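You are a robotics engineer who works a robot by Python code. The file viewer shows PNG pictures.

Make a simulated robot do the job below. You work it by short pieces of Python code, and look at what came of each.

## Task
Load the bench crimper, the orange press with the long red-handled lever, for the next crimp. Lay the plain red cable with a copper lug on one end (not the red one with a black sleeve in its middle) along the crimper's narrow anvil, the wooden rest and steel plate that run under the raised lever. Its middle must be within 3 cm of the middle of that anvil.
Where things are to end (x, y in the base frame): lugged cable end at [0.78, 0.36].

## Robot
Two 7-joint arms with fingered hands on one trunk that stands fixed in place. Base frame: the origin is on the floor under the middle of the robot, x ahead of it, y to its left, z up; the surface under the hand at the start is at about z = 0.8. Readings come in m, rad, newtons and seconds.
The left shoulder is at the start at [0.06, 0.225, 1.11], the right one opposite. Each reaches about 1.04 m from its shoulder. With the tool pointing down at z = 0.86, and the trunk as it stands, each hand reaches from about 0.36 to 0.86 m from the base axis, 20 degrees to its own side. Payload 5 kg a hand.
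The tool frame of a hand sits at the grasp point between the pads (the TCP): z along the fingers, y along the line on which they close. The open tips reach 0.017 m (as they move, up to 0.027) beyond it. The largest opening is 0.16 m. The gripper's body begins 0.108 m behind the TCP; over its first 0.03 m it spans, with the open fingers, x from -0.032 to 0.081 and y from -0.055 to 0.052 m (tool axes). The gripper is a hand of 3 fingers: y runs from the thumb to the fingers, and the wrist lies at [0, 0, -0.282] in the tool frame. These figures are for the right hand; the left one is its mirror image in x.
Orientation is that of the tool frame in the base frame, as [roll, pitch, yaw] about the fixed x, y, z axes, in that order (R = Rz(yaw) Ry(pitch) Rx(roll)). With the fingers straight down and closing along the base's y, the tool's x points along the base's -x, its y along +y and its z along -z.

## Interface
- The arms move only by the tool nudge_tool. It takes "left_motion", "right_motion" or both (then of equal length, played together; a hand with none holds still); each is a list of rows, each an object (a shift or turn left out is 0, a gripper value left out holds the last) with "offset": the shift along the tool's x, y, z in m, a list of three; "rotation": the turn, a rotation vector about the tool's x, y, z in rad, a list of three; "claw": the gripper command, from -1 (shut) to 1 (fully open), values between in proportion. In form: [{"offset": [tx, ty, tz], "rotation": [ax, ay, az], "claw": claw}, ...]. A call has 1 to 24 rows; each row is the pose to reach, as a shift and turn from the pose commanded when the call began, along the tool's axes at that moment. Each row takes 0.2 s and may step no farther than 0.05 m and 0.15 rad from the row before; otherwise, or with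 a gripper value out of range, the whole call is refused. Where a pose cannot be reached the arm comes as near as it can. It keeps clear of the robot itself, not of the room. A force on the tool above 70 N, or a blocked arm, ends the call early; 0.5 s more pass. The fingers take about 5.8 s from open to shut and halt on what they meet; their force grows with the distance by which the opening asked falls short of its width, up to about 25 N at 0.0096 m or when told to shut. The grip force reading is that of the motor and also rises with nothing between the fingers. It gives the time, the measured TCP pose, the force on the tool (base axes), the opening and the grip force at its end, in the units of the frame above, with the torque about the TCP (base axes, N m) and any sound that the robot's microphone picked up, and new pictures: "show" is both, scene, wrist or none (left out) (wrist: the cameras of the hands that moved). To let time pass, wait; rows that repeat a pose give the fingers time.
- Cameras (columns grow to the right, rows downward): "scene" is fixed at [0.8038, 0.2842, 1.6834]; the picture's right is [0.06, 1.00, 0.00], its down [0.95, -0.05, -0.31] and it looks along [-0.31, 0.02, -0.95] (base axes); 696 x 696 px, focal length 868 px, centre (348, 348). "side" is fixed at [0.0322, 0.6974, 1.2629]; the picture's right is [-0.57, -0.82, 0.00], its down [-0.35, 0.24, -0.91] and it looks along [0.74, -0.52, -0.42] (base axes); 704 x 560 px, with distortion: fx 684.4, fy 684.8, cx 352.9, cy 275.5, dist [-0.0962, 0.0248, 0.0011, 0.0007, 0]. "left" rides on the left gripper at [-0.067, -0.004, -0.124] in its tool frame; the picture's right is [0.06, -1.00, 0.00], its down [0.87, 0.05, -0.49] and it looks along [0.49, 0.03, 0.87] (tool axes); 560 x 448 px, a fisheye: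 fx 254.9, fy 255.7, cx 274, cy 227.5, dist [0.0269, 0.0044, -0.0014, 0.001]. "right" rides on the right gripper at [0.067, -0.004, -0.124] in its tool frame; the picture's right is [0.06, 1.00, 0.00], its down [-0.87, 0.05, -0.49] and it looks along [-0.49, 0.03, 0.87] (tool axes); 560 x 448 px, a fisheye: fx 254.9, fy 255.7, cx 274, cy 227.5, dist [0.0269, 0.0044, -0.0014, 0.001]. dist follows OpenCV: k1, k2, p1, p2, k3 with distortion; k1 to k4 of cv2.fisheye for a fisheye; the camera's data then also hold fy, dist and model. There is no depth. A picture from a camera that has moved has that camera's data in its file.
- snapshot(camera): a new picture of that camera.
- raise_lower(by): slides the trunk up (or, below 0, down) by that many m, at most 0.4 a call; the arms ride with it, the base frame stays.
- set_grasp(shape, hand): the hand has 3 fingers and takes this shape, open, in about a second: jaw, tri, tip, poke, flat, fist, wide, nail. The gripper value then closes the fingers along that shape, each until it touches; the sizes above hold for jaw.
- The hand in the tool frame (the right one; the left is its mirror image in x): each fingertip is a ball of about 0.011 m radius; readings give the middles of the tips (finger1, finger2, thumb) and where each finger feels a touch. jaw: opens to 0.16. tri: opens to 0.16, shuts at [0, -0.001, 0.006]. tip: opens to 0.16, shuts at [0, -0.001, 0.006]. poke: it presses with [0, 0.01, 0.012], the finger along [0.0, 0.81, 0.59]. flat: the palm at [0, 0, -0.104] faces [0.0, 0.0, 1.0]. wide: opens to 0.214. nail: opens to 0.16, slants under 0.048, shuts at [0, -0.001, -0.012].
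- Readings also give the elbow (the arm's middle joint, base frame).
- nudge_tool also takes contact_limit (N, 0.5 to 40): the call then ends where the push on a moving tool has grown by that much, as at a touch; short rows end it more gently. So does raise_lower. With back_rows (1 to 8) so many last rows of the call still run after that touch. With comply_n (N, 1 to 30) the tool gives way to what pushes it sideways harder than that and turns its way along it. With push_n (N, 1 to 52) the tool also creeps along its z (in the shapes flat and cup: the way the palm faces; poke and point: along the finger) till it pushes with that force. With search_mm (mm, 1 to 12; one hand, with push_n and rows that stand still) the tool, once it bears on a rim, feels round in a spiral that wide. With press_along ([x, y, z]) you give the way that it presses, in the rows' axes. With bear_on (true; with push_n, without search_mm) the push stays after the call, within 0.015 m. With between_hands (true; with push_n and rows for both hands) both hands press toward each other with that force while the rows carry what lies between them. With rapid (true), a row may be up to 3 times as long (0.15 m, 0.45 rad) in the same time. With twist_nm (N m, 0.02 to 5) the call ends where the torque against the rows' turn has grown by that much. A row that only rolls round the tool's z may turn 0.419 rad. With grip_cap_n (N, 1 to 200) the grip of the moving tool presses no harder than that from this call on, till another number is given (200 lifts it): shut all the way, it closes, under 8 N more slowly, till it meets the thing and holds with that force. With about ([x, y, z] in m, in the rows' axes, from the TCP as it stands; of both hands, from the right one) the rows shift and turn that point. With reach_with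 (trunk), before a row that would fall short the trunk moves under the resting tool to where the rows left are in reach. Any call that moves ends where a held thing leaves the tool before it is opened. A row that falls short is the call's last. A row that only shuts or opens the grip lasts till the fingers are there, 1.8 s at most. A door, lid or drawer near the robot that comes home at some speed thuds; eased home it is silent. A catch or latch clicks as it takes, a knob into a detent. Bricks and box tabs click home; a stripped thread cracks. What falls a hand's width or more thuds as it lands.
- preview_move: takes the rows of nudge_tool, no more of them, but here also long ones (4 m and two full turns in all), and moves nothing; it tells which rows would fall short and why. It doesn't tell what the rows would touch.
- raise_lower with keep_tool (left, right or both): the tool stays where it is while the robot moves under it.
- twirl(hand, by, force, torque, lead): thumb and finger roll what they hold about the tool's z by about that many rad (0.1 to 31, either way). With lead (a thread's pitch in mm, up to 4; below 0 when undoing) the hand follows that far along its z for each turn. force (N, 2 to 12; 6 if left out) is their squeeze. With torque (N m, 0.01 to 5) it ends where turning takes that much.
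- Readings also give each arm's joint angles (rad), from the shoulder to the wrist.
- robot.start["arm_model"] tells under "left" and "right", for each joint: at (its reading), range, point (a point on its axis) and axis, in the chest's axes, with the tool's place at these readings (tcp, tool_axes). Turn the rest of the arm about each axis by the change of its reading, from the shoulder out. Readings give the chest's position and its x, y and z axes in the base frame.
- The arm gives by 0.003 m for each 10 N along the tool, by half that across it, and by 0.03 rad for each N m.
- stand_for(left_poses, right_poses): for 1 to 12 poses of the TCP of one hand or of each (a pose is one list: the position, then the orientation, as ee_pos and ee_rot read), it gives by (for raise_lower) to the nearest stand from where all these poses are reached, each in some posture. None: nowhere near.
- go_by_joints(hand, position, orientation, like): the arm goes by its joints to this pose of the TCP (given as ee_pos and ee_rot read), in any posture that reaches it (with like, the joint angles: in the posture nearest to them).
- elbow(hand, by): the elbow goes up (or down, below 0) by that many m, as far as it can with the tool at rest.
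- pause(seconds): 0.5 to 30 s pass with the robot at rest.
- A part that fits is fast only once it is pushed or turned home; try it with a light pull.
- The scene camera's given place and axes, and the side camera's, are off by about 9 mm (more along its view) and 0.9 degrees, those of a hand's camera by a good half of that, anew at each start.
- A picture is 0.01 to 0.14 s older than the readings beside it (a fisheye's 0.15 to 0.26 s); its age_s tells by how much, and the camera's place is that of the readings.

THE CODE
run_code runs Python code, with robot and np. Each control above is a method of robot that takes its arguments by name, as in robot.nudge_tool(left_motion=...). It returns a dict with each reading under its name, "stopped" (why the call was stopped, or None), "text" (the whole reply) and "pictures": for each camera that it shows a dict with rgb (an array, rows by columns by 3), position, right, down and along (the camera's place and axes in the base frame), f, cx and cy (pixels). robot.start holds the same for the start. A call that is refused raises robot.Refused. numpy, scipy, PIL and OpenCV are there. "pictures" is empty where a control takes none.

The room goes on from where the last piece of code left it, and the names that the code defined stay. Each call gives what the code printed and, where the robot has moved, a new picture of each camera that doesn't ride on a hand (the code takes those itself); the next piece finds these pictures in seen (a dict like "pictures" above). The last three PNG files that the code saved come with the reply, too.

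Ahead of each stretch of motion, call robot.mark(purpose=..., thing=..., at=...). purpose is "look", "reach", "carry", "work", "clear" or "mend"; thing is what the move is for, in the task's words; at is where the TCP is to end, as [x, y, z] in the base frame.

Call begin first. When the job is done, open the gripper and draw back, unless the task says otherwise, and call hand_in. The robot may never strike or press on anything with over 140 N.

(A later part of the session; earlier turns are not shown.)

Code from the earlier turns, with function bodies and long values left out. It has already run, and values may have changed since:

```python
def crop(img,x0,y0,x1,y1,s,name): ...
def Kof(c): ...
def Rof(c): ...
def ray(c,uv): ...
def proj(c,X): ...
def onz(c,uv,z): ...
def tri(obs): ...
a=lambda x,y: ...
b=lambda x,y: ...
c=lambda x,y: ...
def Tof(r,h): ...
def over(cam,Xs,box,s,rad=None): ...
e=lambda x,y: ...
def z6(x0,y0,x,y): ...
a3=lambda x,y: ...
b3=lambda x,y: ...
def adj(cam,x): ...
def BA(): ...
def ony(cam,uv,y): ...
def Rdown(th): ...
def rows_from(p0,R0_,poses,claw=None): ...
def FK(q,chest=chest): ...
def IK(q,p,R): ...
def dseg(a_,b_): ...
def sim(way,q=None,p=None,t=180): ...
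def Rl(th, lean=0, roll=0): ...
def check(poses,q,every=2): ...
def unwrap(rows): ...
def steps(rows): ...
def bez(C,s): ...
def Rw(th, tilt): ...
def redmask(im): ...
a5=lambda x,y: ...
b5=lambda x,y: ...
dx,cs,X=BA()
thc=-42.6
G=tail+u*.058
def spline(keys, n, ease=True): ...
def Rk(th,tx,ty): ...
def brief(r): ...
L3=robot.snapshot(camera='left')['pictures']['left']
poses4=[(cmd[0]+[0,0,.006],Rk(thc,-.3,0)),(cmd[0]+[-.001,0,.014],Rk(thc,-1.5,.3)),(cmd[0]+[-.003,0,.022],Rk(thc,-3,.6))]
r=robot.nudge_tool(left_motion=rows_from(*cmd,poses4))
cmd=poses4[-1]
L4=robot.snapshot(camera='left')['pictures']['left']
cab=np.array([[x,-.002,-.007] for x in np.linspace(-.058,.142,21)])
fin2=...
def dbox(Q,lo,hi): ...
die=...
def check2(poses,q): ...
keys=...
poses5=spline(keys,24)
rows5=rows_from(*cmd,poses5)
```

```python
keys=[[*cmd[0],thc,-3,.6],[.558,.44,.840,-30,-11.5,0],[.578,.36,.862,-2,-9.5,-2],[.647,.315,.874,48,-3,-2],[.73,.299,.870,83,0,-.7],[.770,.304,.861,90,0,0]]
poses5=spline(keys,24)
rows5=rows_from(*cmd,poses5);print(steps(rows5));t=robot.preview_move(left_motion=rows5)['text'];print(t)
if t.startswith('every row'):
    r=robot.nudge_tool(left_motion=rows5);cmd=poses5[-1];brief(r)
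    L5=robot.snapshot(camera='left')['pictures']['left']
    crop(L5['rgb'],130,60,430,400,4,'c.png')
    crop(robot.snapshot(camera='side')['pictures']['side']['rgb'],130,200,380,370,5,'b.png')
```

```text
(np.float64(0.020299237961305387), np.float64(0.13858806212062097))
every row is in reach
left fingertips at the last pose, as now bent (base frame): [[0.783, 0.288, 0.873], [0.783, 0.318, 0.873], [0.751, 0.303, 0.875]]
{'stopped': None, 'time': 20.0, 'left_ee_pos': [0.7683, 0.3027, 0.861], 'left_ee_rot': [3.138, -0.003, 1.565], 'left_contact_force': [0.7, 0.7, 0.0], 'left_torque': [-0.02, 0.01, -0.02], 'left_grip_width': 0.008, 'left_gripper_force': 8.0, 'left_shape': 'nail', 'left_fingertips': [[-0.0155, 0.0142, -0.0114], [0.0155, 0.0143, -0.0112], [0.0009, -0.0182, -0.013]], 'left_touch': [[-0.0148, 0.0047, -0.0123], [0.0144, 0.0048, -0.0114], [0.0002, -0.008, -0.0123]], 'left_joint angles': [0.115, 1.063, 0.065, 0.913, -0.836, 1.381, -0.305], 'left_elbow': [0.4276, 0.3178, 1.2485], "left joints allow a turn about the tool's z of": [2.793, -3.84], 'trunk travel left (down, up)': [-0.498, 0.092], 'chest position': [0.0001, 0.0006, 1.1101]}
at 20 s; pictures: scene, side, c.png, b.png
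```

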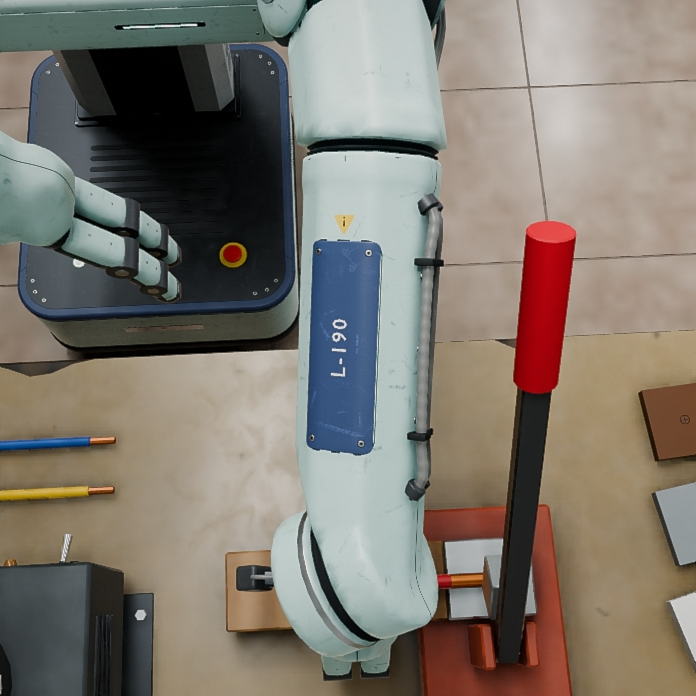

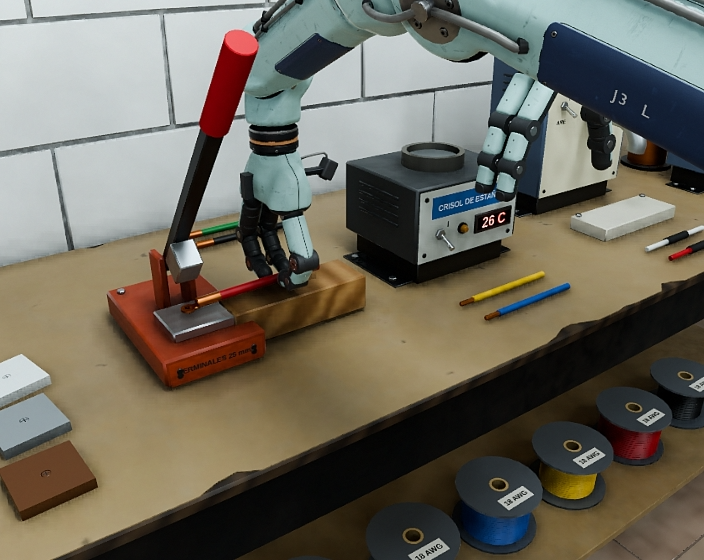

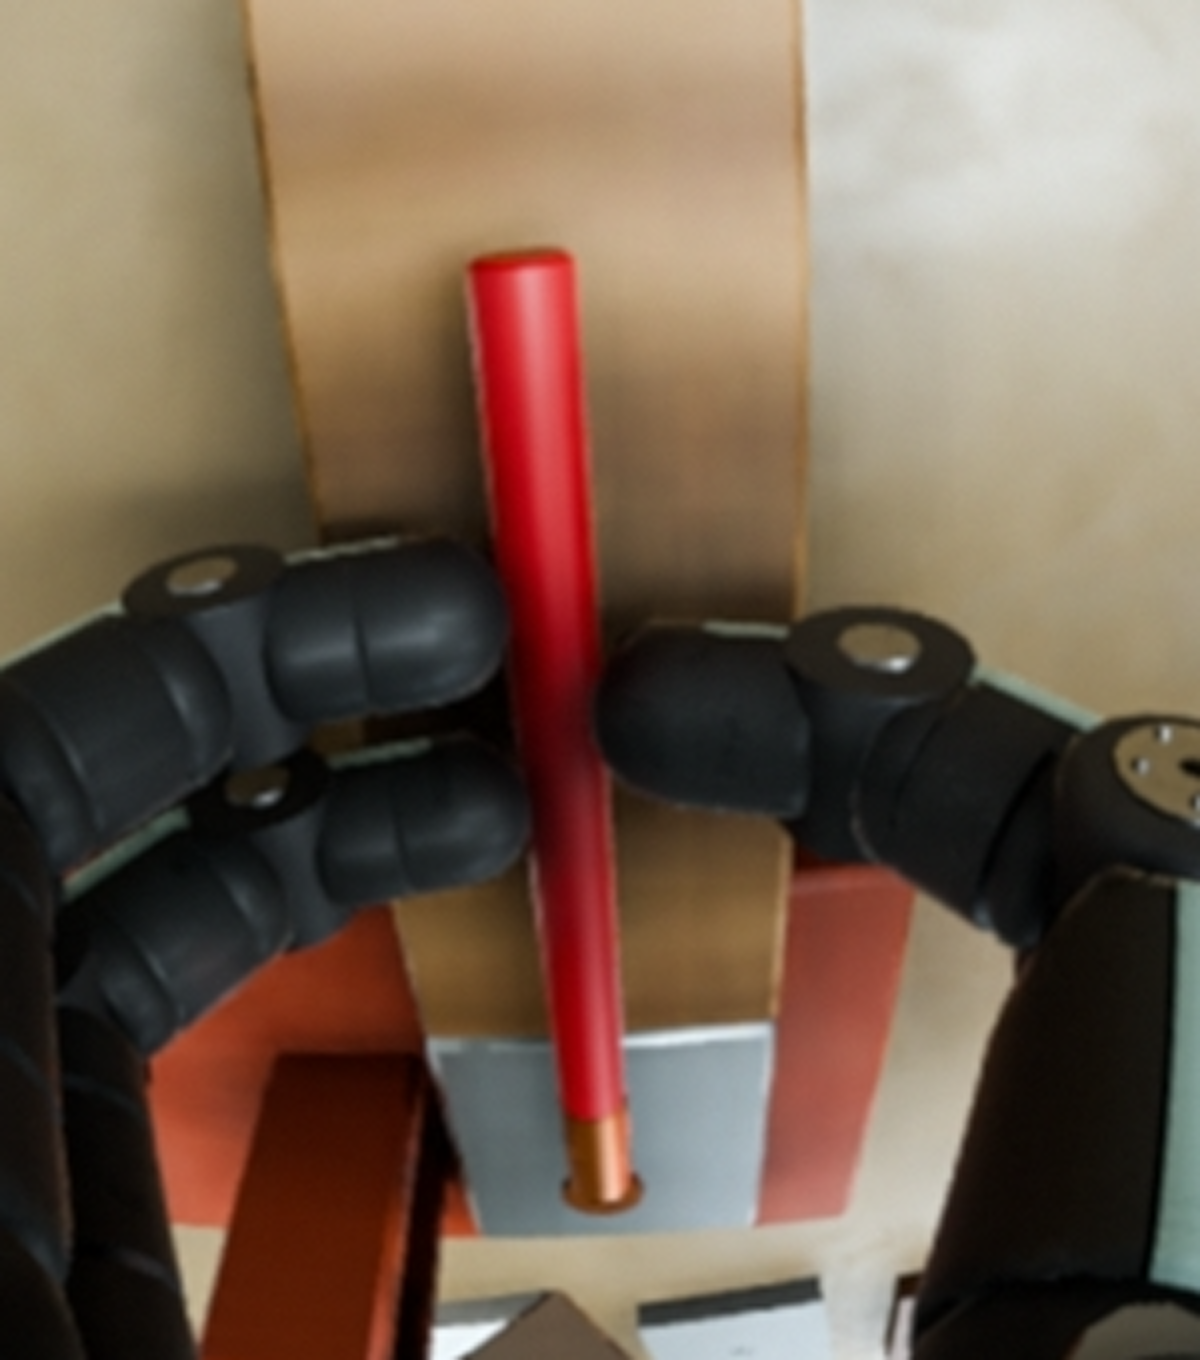

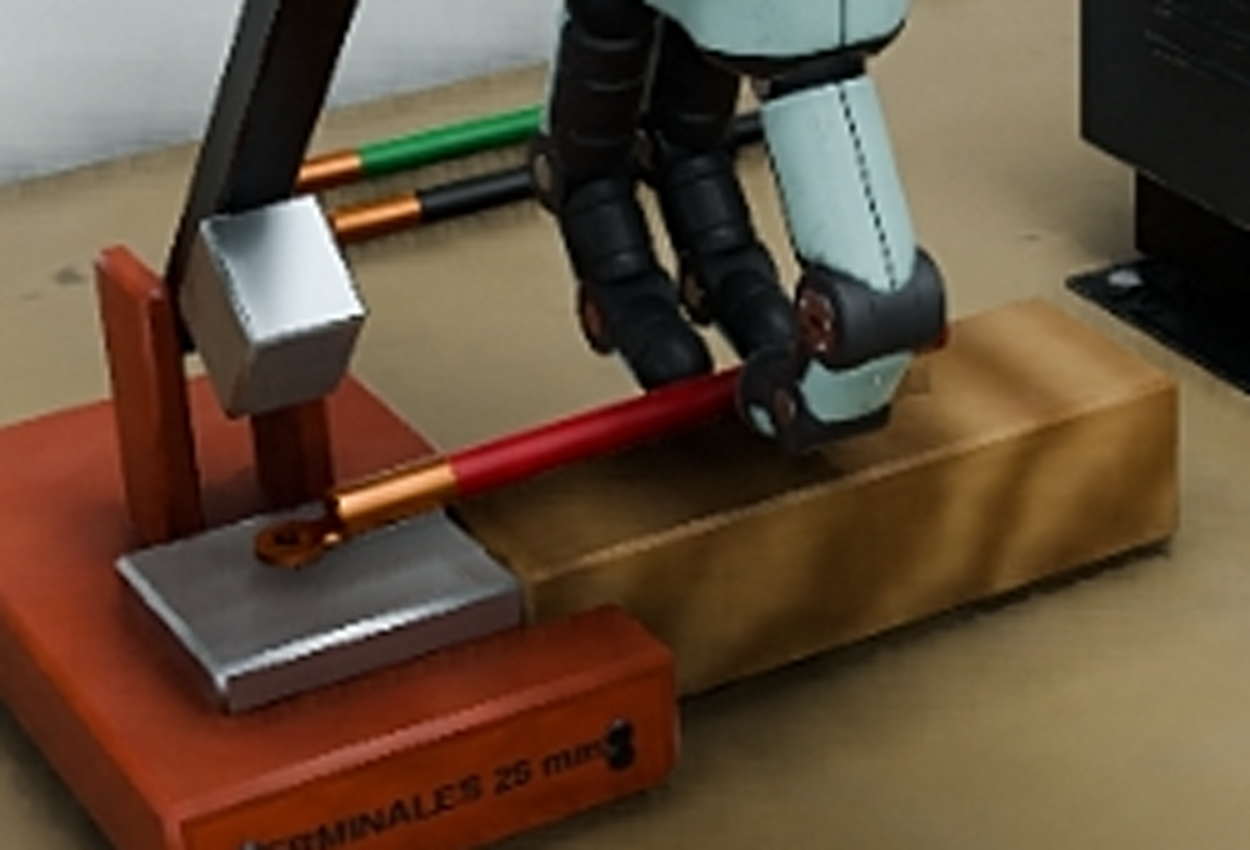

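```python
j=tri([(cs['S'],(452,581)),(cs['D'],(130+455/5-.4,200+478/5-.4))]);print('joint',j,'middle y',j[0][1]-.047)
tgt=np.array([.772,.305,.8455])
poses6=[(cmd[0]+(tgt-cmd[0])*np.array([sx,sx,sz]),Rk(90+.6*sx,0,0)) for sx,sz in((.6,.3),(1,.55),(1,.7),(1,.8),(1,.9),(1,1))]
r=robot.nudge_tool(left_motion=rows_from(*cmd,poses6),contact_limit=2.5);brief(r)
L6=robot.snapshot(camera='left')['pictures']['left']
crop(L6['rgb'],130,60,430,400,4,'c.png')
crop(robot.snapshot(camera='side')['pictures']['side']['rgb'],130,200,380,370,5,'b.png')
```

```text
joint (array([0.7693, 0.3913, 0.8655]), [0.0016, 0.0016]) middle y 0.34429198843598197
{'stopped': "stopped in row 4 (left hand): the force on the tool changed by as much as was asked; the commanded pose now lies on the row's line, as far along as the tool got", 'time': 21.2, 'left_ee_pos': [0.7713, 0.3052, 0.853], 'left_ee_rot': [3.139, -0.002, 1.582], 'left_contact_force': [-0.3, -0.8, 0.1], 'left_torque': [-0.03, 0.0, 0.06], 'left_grip_width': 0.0084, 'left_gripper_force': 7.9, 'left_shape': 'nail', 'left_fingertips': [[-0.0155, 0.0142, -0.0114], [0.0155, 0.0135, -0.0116], [0.0009, -0.0182, -0.013]], 'left_touch': [[-0.0156, 0.0046, -0.0122], [0.0155, 0.0046, -0.0122], [-0.001, -0.0094, -0.0106]], 'left_joint angles': [0.117, 1.086, 0.059, 0.89, -0.833, 1.381, -0.297], 'left_elbow': [0.4304, 0.3162, 1.2419], "left joints allow a turn about the tool's z of": [2.793, -3.84], 'trunk travel left (down, up)': [-0.498, 0.092], 'chest position': [0.0001, 0.0006, 1.11], 'stopped in row 4 (left hand)': "the force on the tool changed by as much as was asked; the commanded pose now lies on the row's line, as far along as the tool got"}
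at 21 s; pictures: scene, side, c.png, b.png
```

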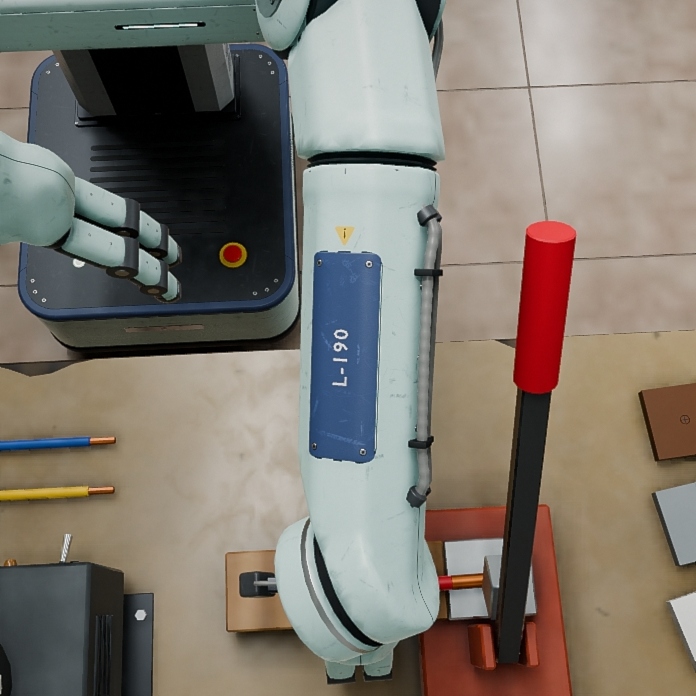

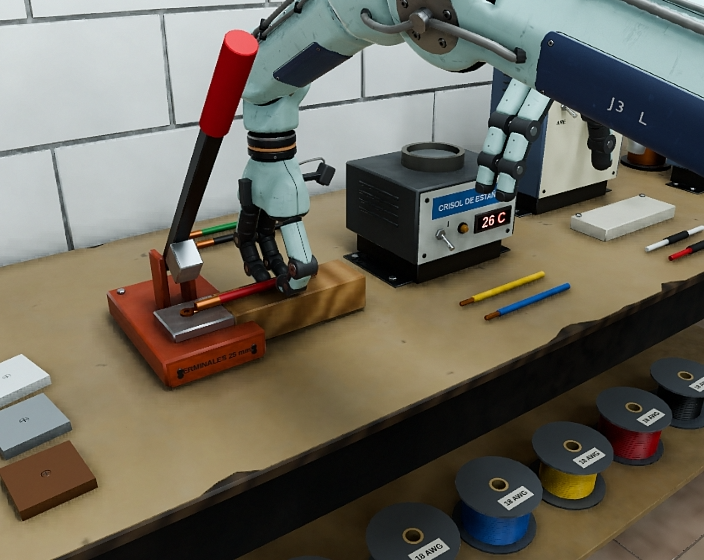

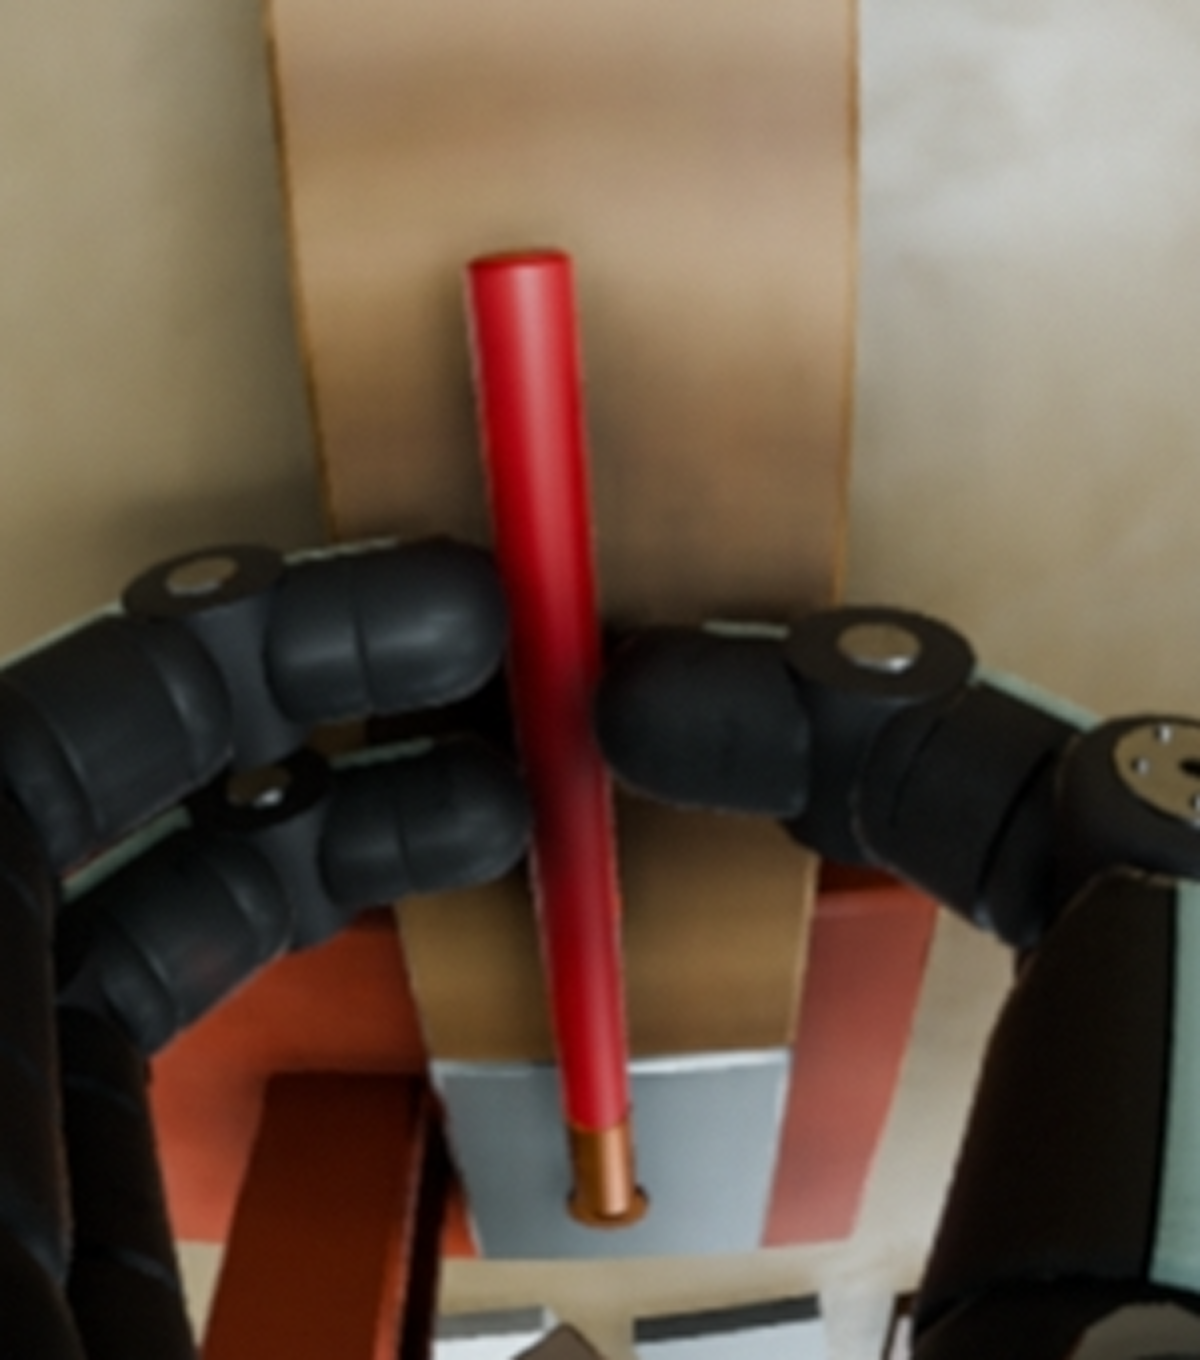

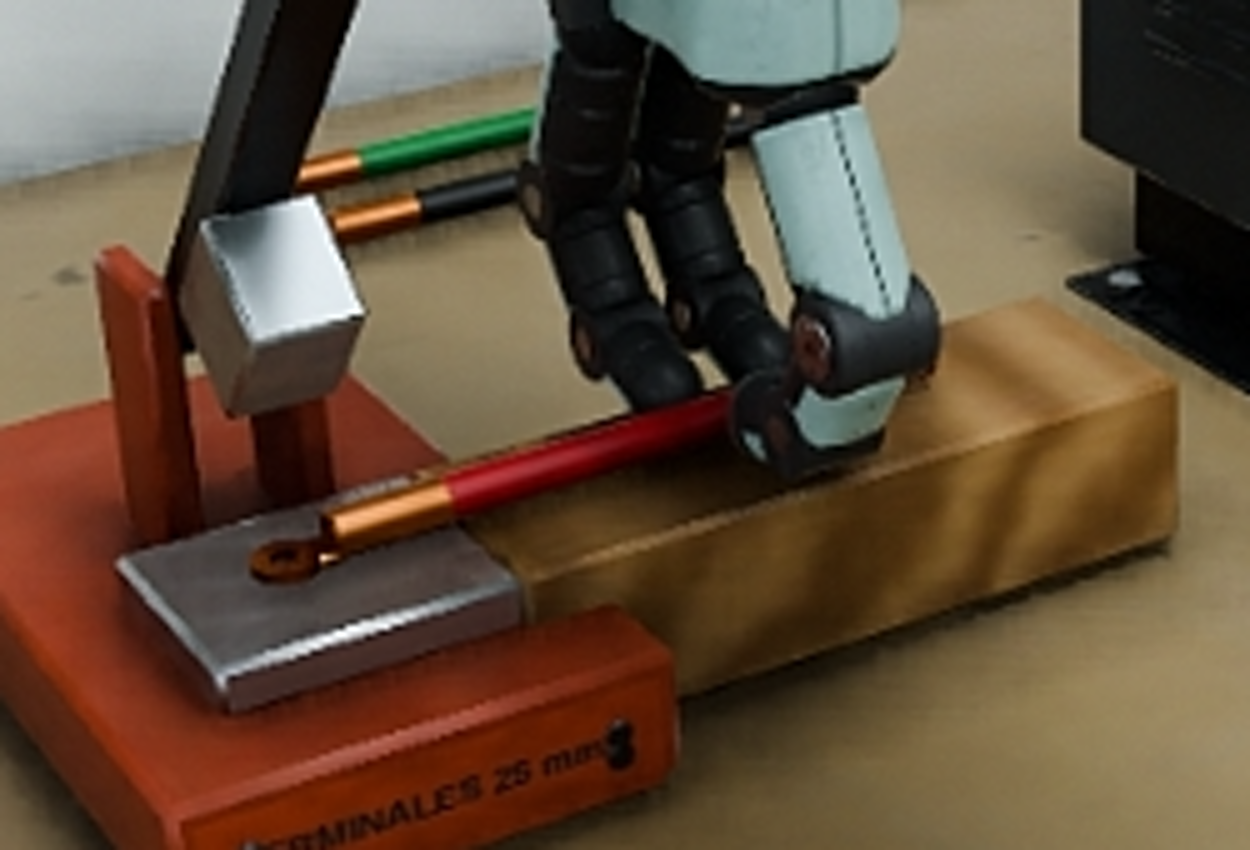

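```python
r=robot.nudge_tool(left_motion=[{'offset':[0,0,.001]}]+[{'offset':[0,0,.0015]}]*3,push_n=2.5);brief(r)
L6=robot.snapshot(camera='left')['pictures']['left']
crop(L6['rgb'],130,60,430,400,4,'c.png')
crop(robot.snapshot(camera='side')['pictures']['side']['rgb'],130,200,380,370,5,'b.png')
```

```text
{'stopped': None, 'time': 22.2, 'left_ee_pos': [0.7713, 0.3052, 0.8528], 'left_ee_rot': [3.139, -0.002, 1.582], 'left_contact_force': [-0.5, 0.1, 2.2], 'left_mean force': [-0.11, 0.14, 2.27], 'left_torque': [0.0, 0.05, -0.04], 'left_grip_width': 0.0085, 'left_gripper_force': 8.1, 'left_shape': 'nail', 'left_fingertips': [[-0.0155, 0.0142, -0.0114], [0.0155, 0.0135, -0.0116], [0.0009, -0.0182, -0.013]], 'left_touch': [[-0.0155, 0.0054, -0.0117], [0.0148, 0.0059, -0.0098], [-0.0006, -0.0101, -0.0097]], 'left_joint angles': [0.117, 1.086, 0.059, 0.888, -0.833, 1.382, -0.297], 'left_elbow': [0.4304, 0.3162, 1.2419], "left joints allow a turn about the tool's z of": [2.793, -3.84], 'trunk travel left (down, up)': [-0.498, 0.092], 'chest position': [0.0, 0.0005, 1.1101]}
at 22 s; pictures: scene, side, c.png, b.png
```

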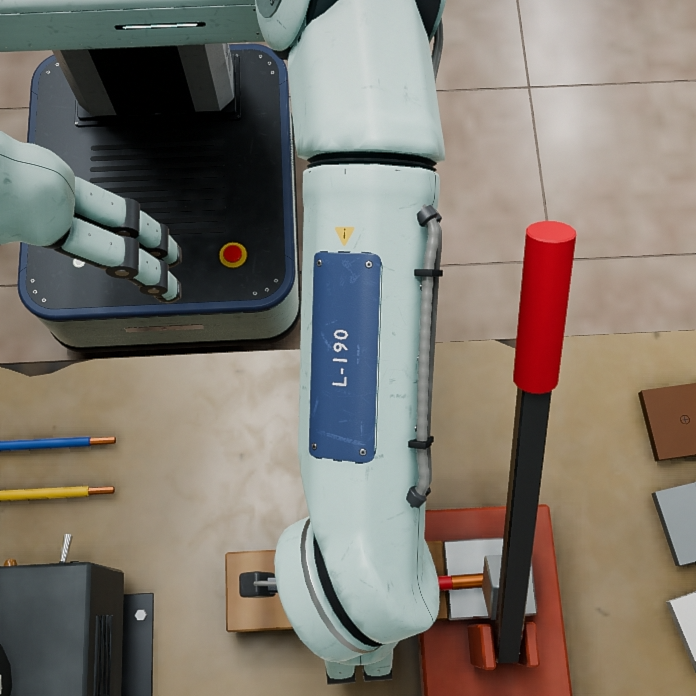

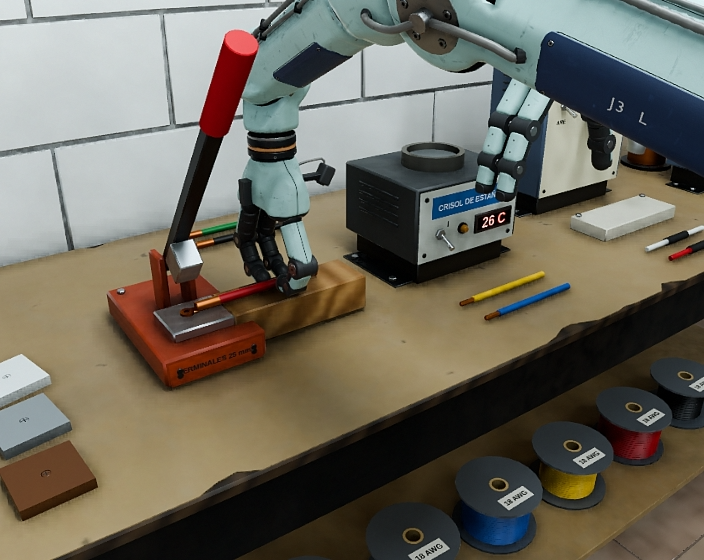

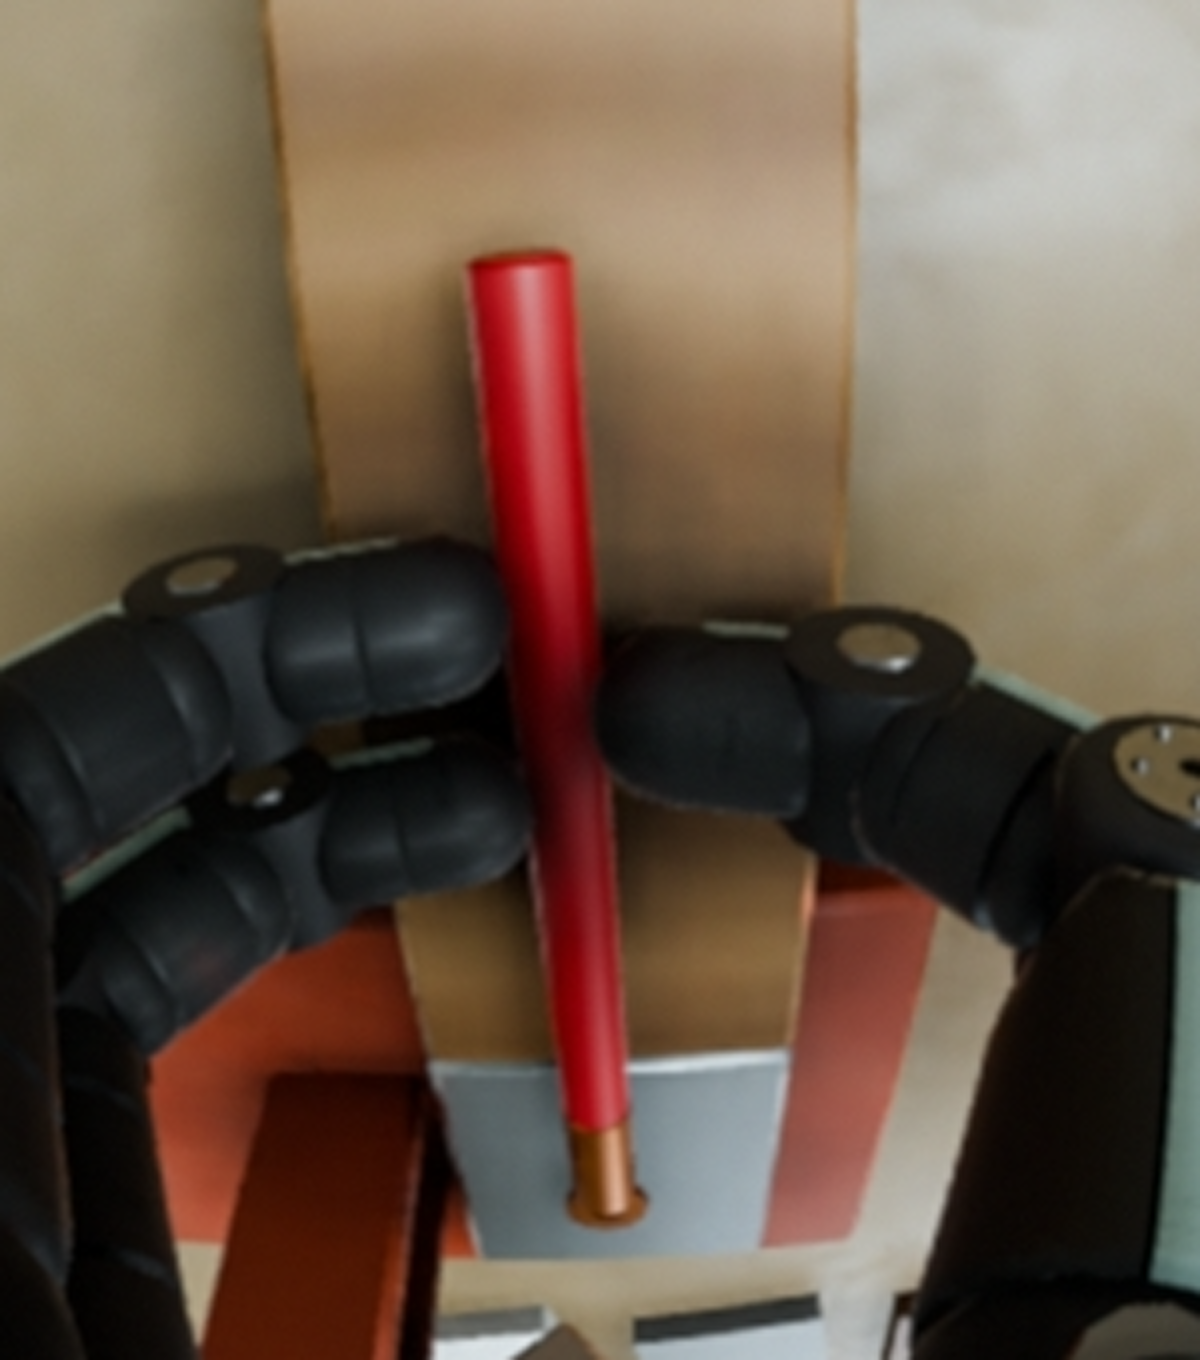

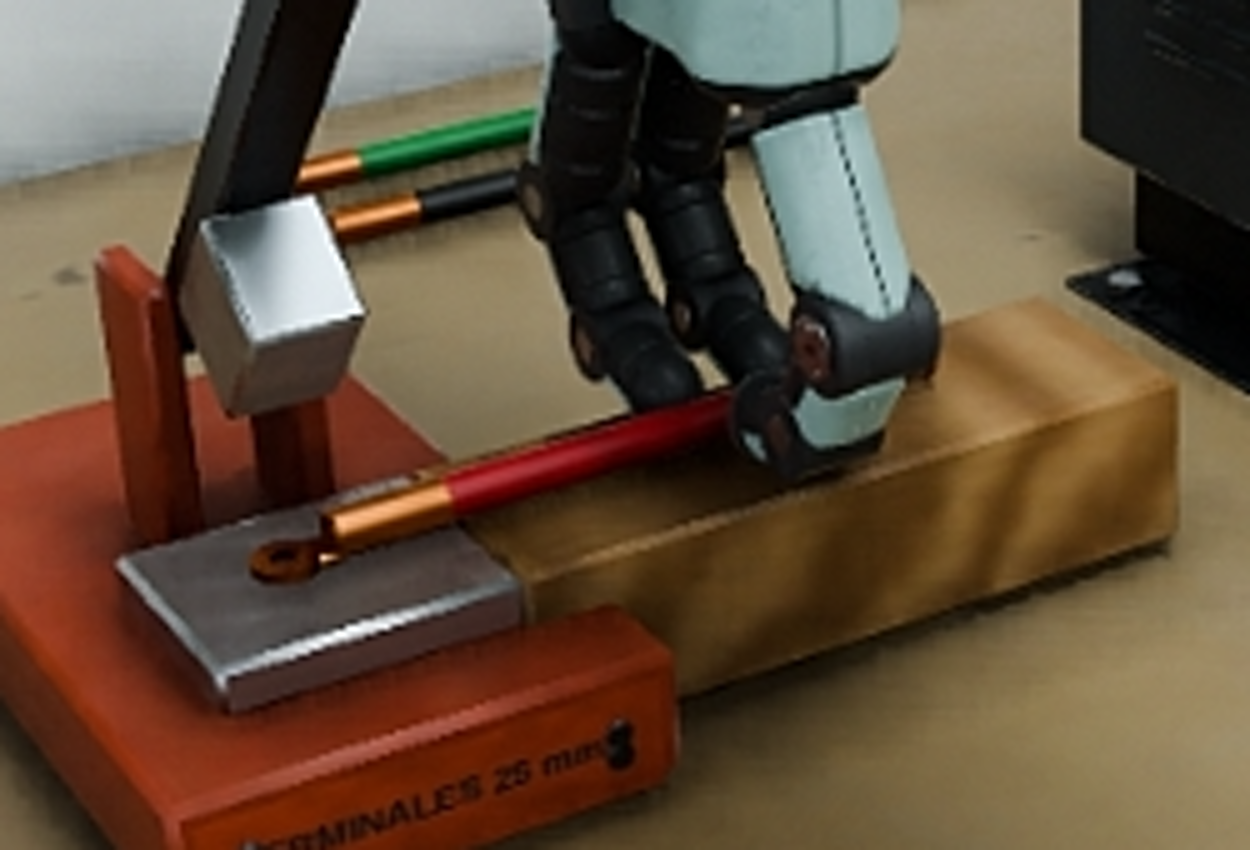

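```python
robot.mark(purpose='clear',thing='plain red cable with a copper lug',at=[0.675,0.30,0.95])
cmd=(np.array([.772,.305,.853]),Rk(90.6,0,0))
keys=[[*cmd[0],90.6,0,0],[.771,.305,.878,90.6,0,0],[.755,.304,.915,90.3,0,0],[.675,.30,.95,90,0,0]]
poses7=spline(keys,11)
check(poses7,np.array(r['left_joint angles']),1)
rows7=rows_from(*cmd,poses7,claw=[-.6,-.55,-.5,-.43,-.36,-.29,-.22,-.15,-.1,-.05,0]);print(steps(rows7))
t=robot.preview_move(left_motion=rows7)['text'];print(t)
if t.startswith('every row'):
    r=robot.nudge_tool(left_motion=[{'offset':[0,0,-.0005],'claw':-.85},{'offset':[0,0,-.001],'claw':-.8},{'offset':[0,0,-.001],'claw':-.63}]);brief(r)
    if r['left_grip_width']>.022 and not r['stopped']:
        r=robot.nudge_tool(left_motion=rows7);brief(r)
    L7=robot.snapshot(camera='left')['pictures']['left']
    crop(L7['rgb'],0,0,560,448,2,'c.png')
    crop(robot.snapshot(camera='side')['pictures']['side']['rgb'],130,200,380,370,5,'b.png')
    crop(robot.snapshot(camera='scene')['pictures']['scene']['rgb'],210,480,570,680,4,'a.png')
```

```text
0 [0.772 0.305 0.861] q7 -0.31 elb [0.431 0.315 1.241] fore 0.114 axis 0.126 cam 0.176 fing 0.097
1 [0.771 0.305 0.875] q7 -0.32 elb [0.428 0.315 1.248] fore 0.116 axis 0.126 cam 0.176 fing 0.097
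2 [0.768 0.305 0.891] q7 -0.33 elb [0.423 0.316 1.26 ] fore 0.120 axis 0.126 cam 0.177 fing 0.097
3 [0.761 0.304 0.906] q7 -0.33 elb [0.417 0.318 1.274] fore 0.125 axis 0.127 cam 0.177 fing 0.097
4 [0.751 0.304 0.919] q7 -0.31 elb [0.408 0.321 1.29 ] fore 0.129 axis 0.127 cam 0.177 fing 0.098
5 [0.739 0.303 0.929] q7 -0.29 elb [0.397 0.326 1.307] fore 0.133 axis 0.128 cam 0.178 fing 0.098
6 [0.725 0.302 0.936] q7 -0.26 elb [0.386 0.331 1.323] fore 0.136 axis 0.129 cam 0.179 fing 0.099
7 [0.709 0.302 0.942] q7 -0.23 elb [0.374 0.336 1.338] fore 0.139 axis 0.129 cam 0.179 fing 0.099
8 [0.693 0.301 0.946] q7 -0.20 elb [0.362 0.34  1.351] fore 0.140 axis 0.130 cam 0.180 fing 0.100
9 [0.681 0.3   0.949] q7 -0.18 elb [0.353 0.343 1.361] fore 0.141 axis 0.131 cam 0.181 fing 0.102
10 [0.675 0.3   0.95 ] q7 -0.17 elb [0.349 0.344 1.365] fore 0.141 axis 0.131 cam 0.181 fing 0.102
(np.float64(0.01695931110766104), np.float64(0.00238381646264263))
every row is in reach
left fingertips at the last pose, as now bent (base frame): [[0.688, 0.285, 0.96], [0.688, 0.315, 0.96], [0.656, 0.3, 0.961]]
{'stopped': None, 'time': 24.2, 'left_ee_pos': [0.7714, 0.3052, 0.8528], 'left_ee_rot': [3.137, -0.002, 1.582], 'left_contact_force': [0.6, 0.4, 0.4], 'left_torque': [0.0, -0.02, 0.01], 'left_grip_width': 0.0298, 'left_gripper_force': 0.1, 'left_shape': 'nail', 'left_fingertips': [[-0.0152, 0.0253, -0.0116], [0.0148, 0.025, -0.0128], [-0.0002, -0.0269, -0.0137]], 'left_joint angles': [0.119, 1.086, 0.059, 0.89, -0.833, 1.381, -0.297], 'left_elbow': [0.4304, 0.3162, 1.2419], "left joints allow a turn about the tool's z of": [2.793, -3.84], 'trunk travel left (down, up)': [-0.498, 0.092], 'chest position': [0.0001, 0.0006, 1.1101]}
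{'stopped': None, 'time': 26.8, 'left_ee_pos': [0.674, 0.2983, 0.9492], 'left_ee_rot': [-3.139, -0.002, 1.575], 'left_contact_force': [0.4, 0.4, -0.3], 'left_torque': [-0.01, 0.01, 0.0], 'left_grip_width': 0.0798, 'left_gripper_force': 0.0, 'left_shape': 'nail', 'left_fingertips': [[-0.015, 0.05, 0.006], [0.015, 0.0488, 0.0064], [0.0003, -0.0522, 0.0053]], 'left_joint angles': [0.08, 0.703, 0.056, 1.389, -0.798, 1.272, -0.171], 'left_elbow': [0.3505, 0.344, 1.3656], "left joints allow a turn about the tool's z of": [2.967, -4.014], 'trunk travel left (down, up)': [-0.498, 0.092], 'chest position': [0.0002, 0.0006, 1.1101]}
at 27 s; pictures: scene, side, c.png, b.png, a.png
```

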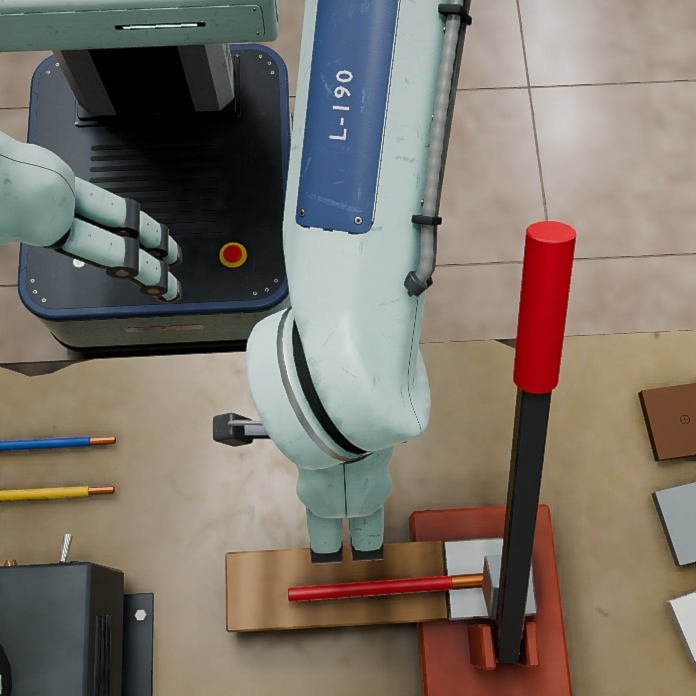

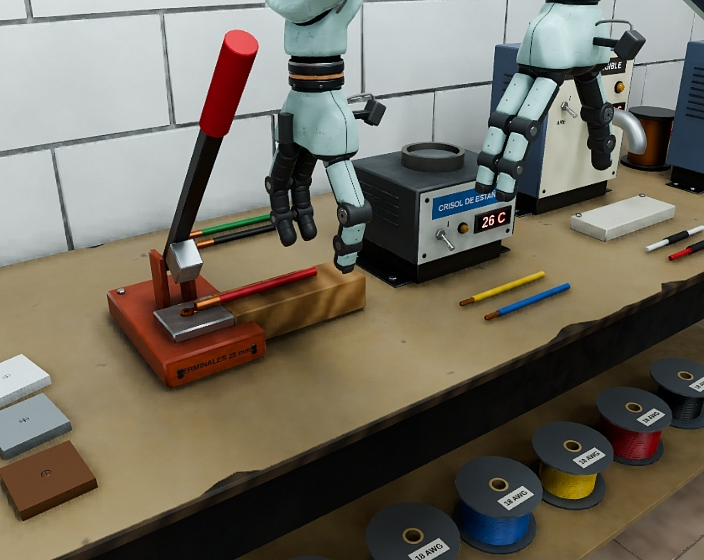

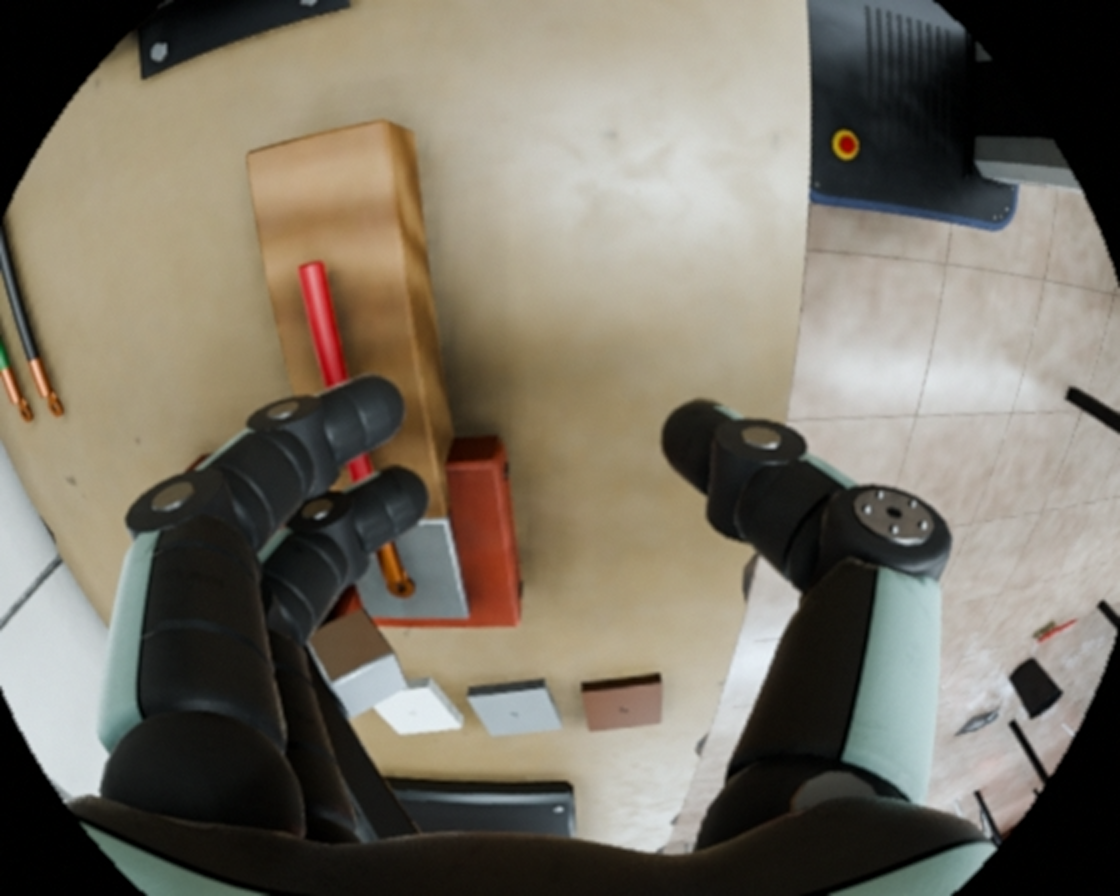

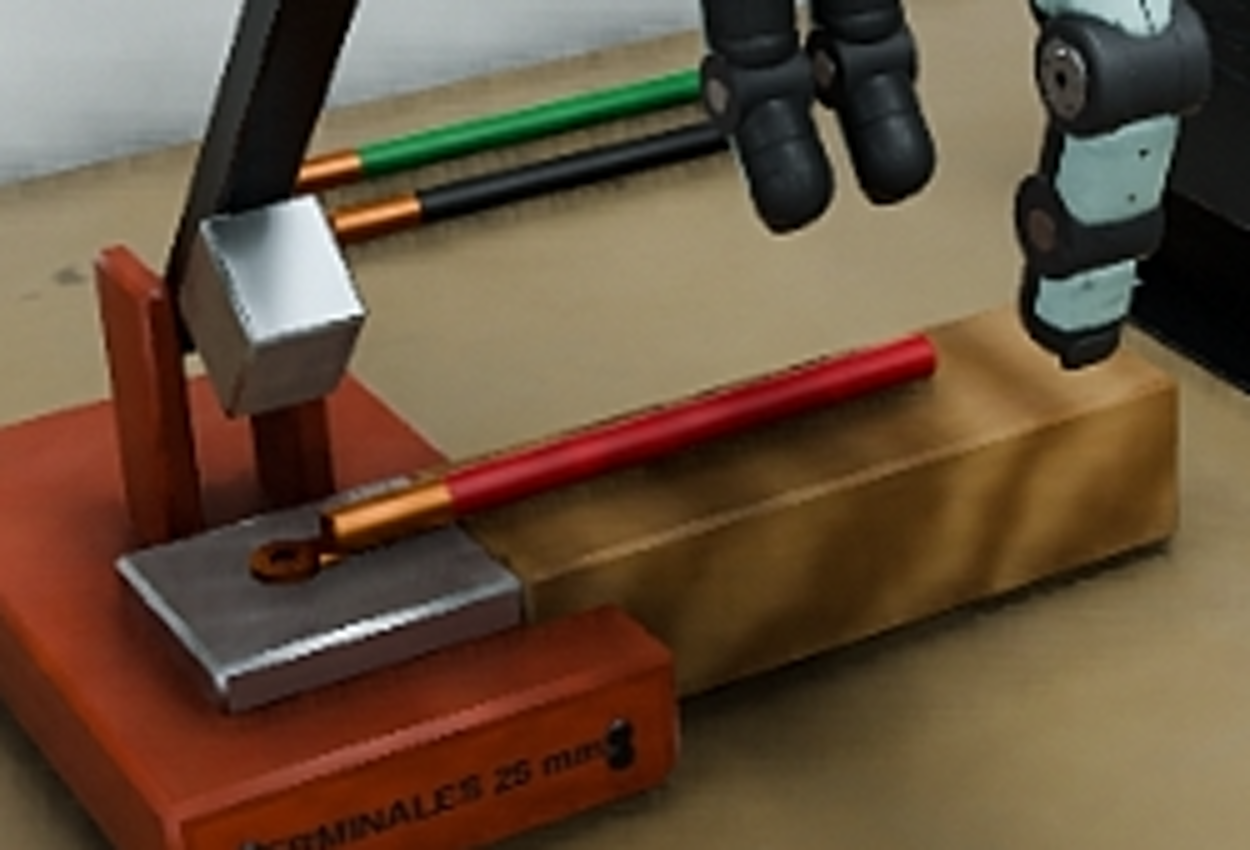

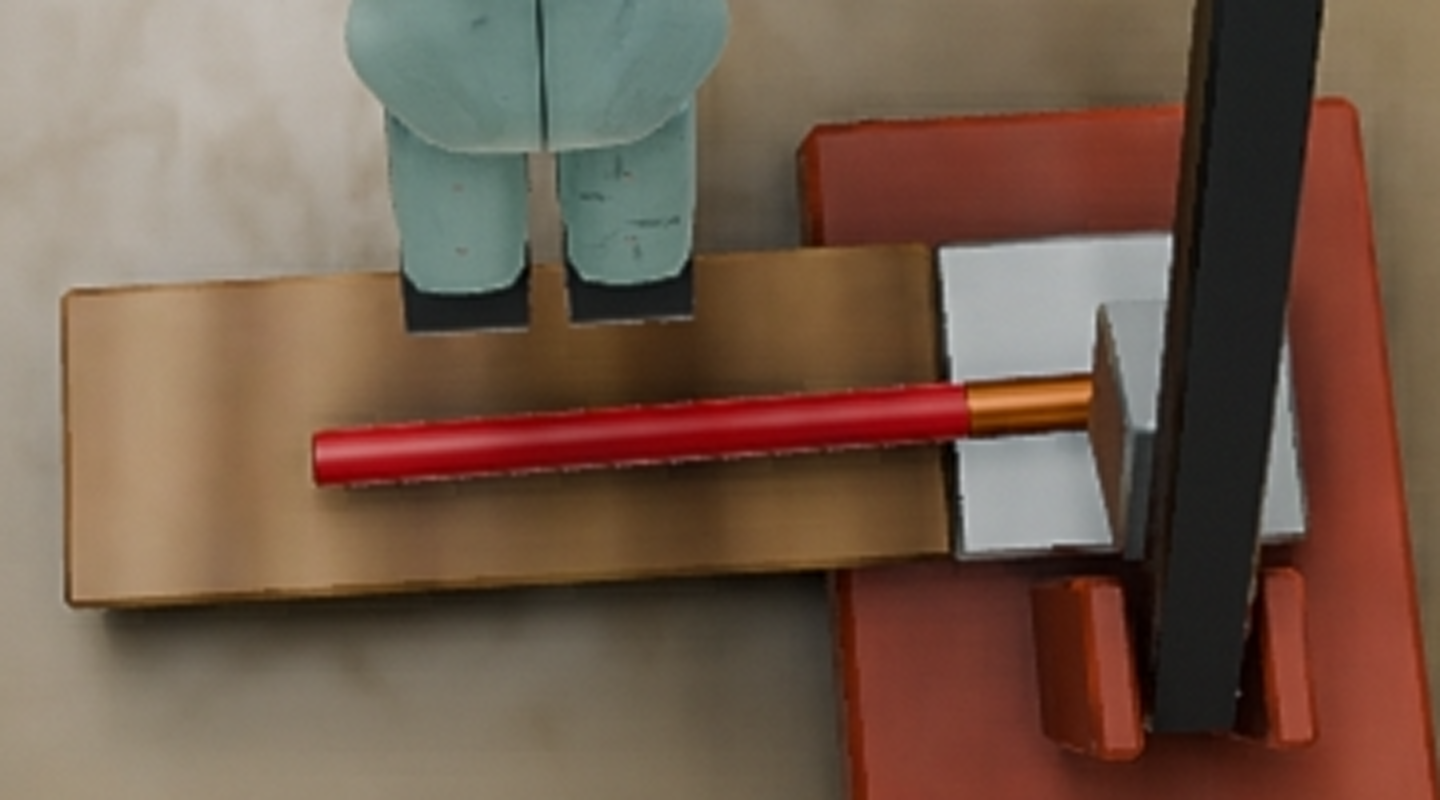

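```python
a4=lambda x,y:(210+(x+.5)/4-.5,480+(y+.5)/4-.5)
tl=onz(cs['S'],a4(314,459),.859);jt=onz(cs['S'],a4(968,408),.859);uu=(jt-tl)/np.linalg.norm(jt-tl);m=tl+.1*uu
am_=(onz(cs['S'],a4(62,291),.852)+onz(cs['S'],a4(1307,538),.852))/2
print(m,am_,np.linalg.norm((m-am_)[:2]),np.linalg.norm(m[:2]-[.78,.36]),np.degrees(np.arctan2(uu[1],uu[0])))
```

```text
[0.7712 0.3449 0.859 ] [0.7675 0.3279 0.852 ] 0.01737272183041045 0.01748292933111946 91.13470684057009
at 27 s; pictures: none, as the robot has not moved
```

Request:
hand_in()

```text
Handed in.
```

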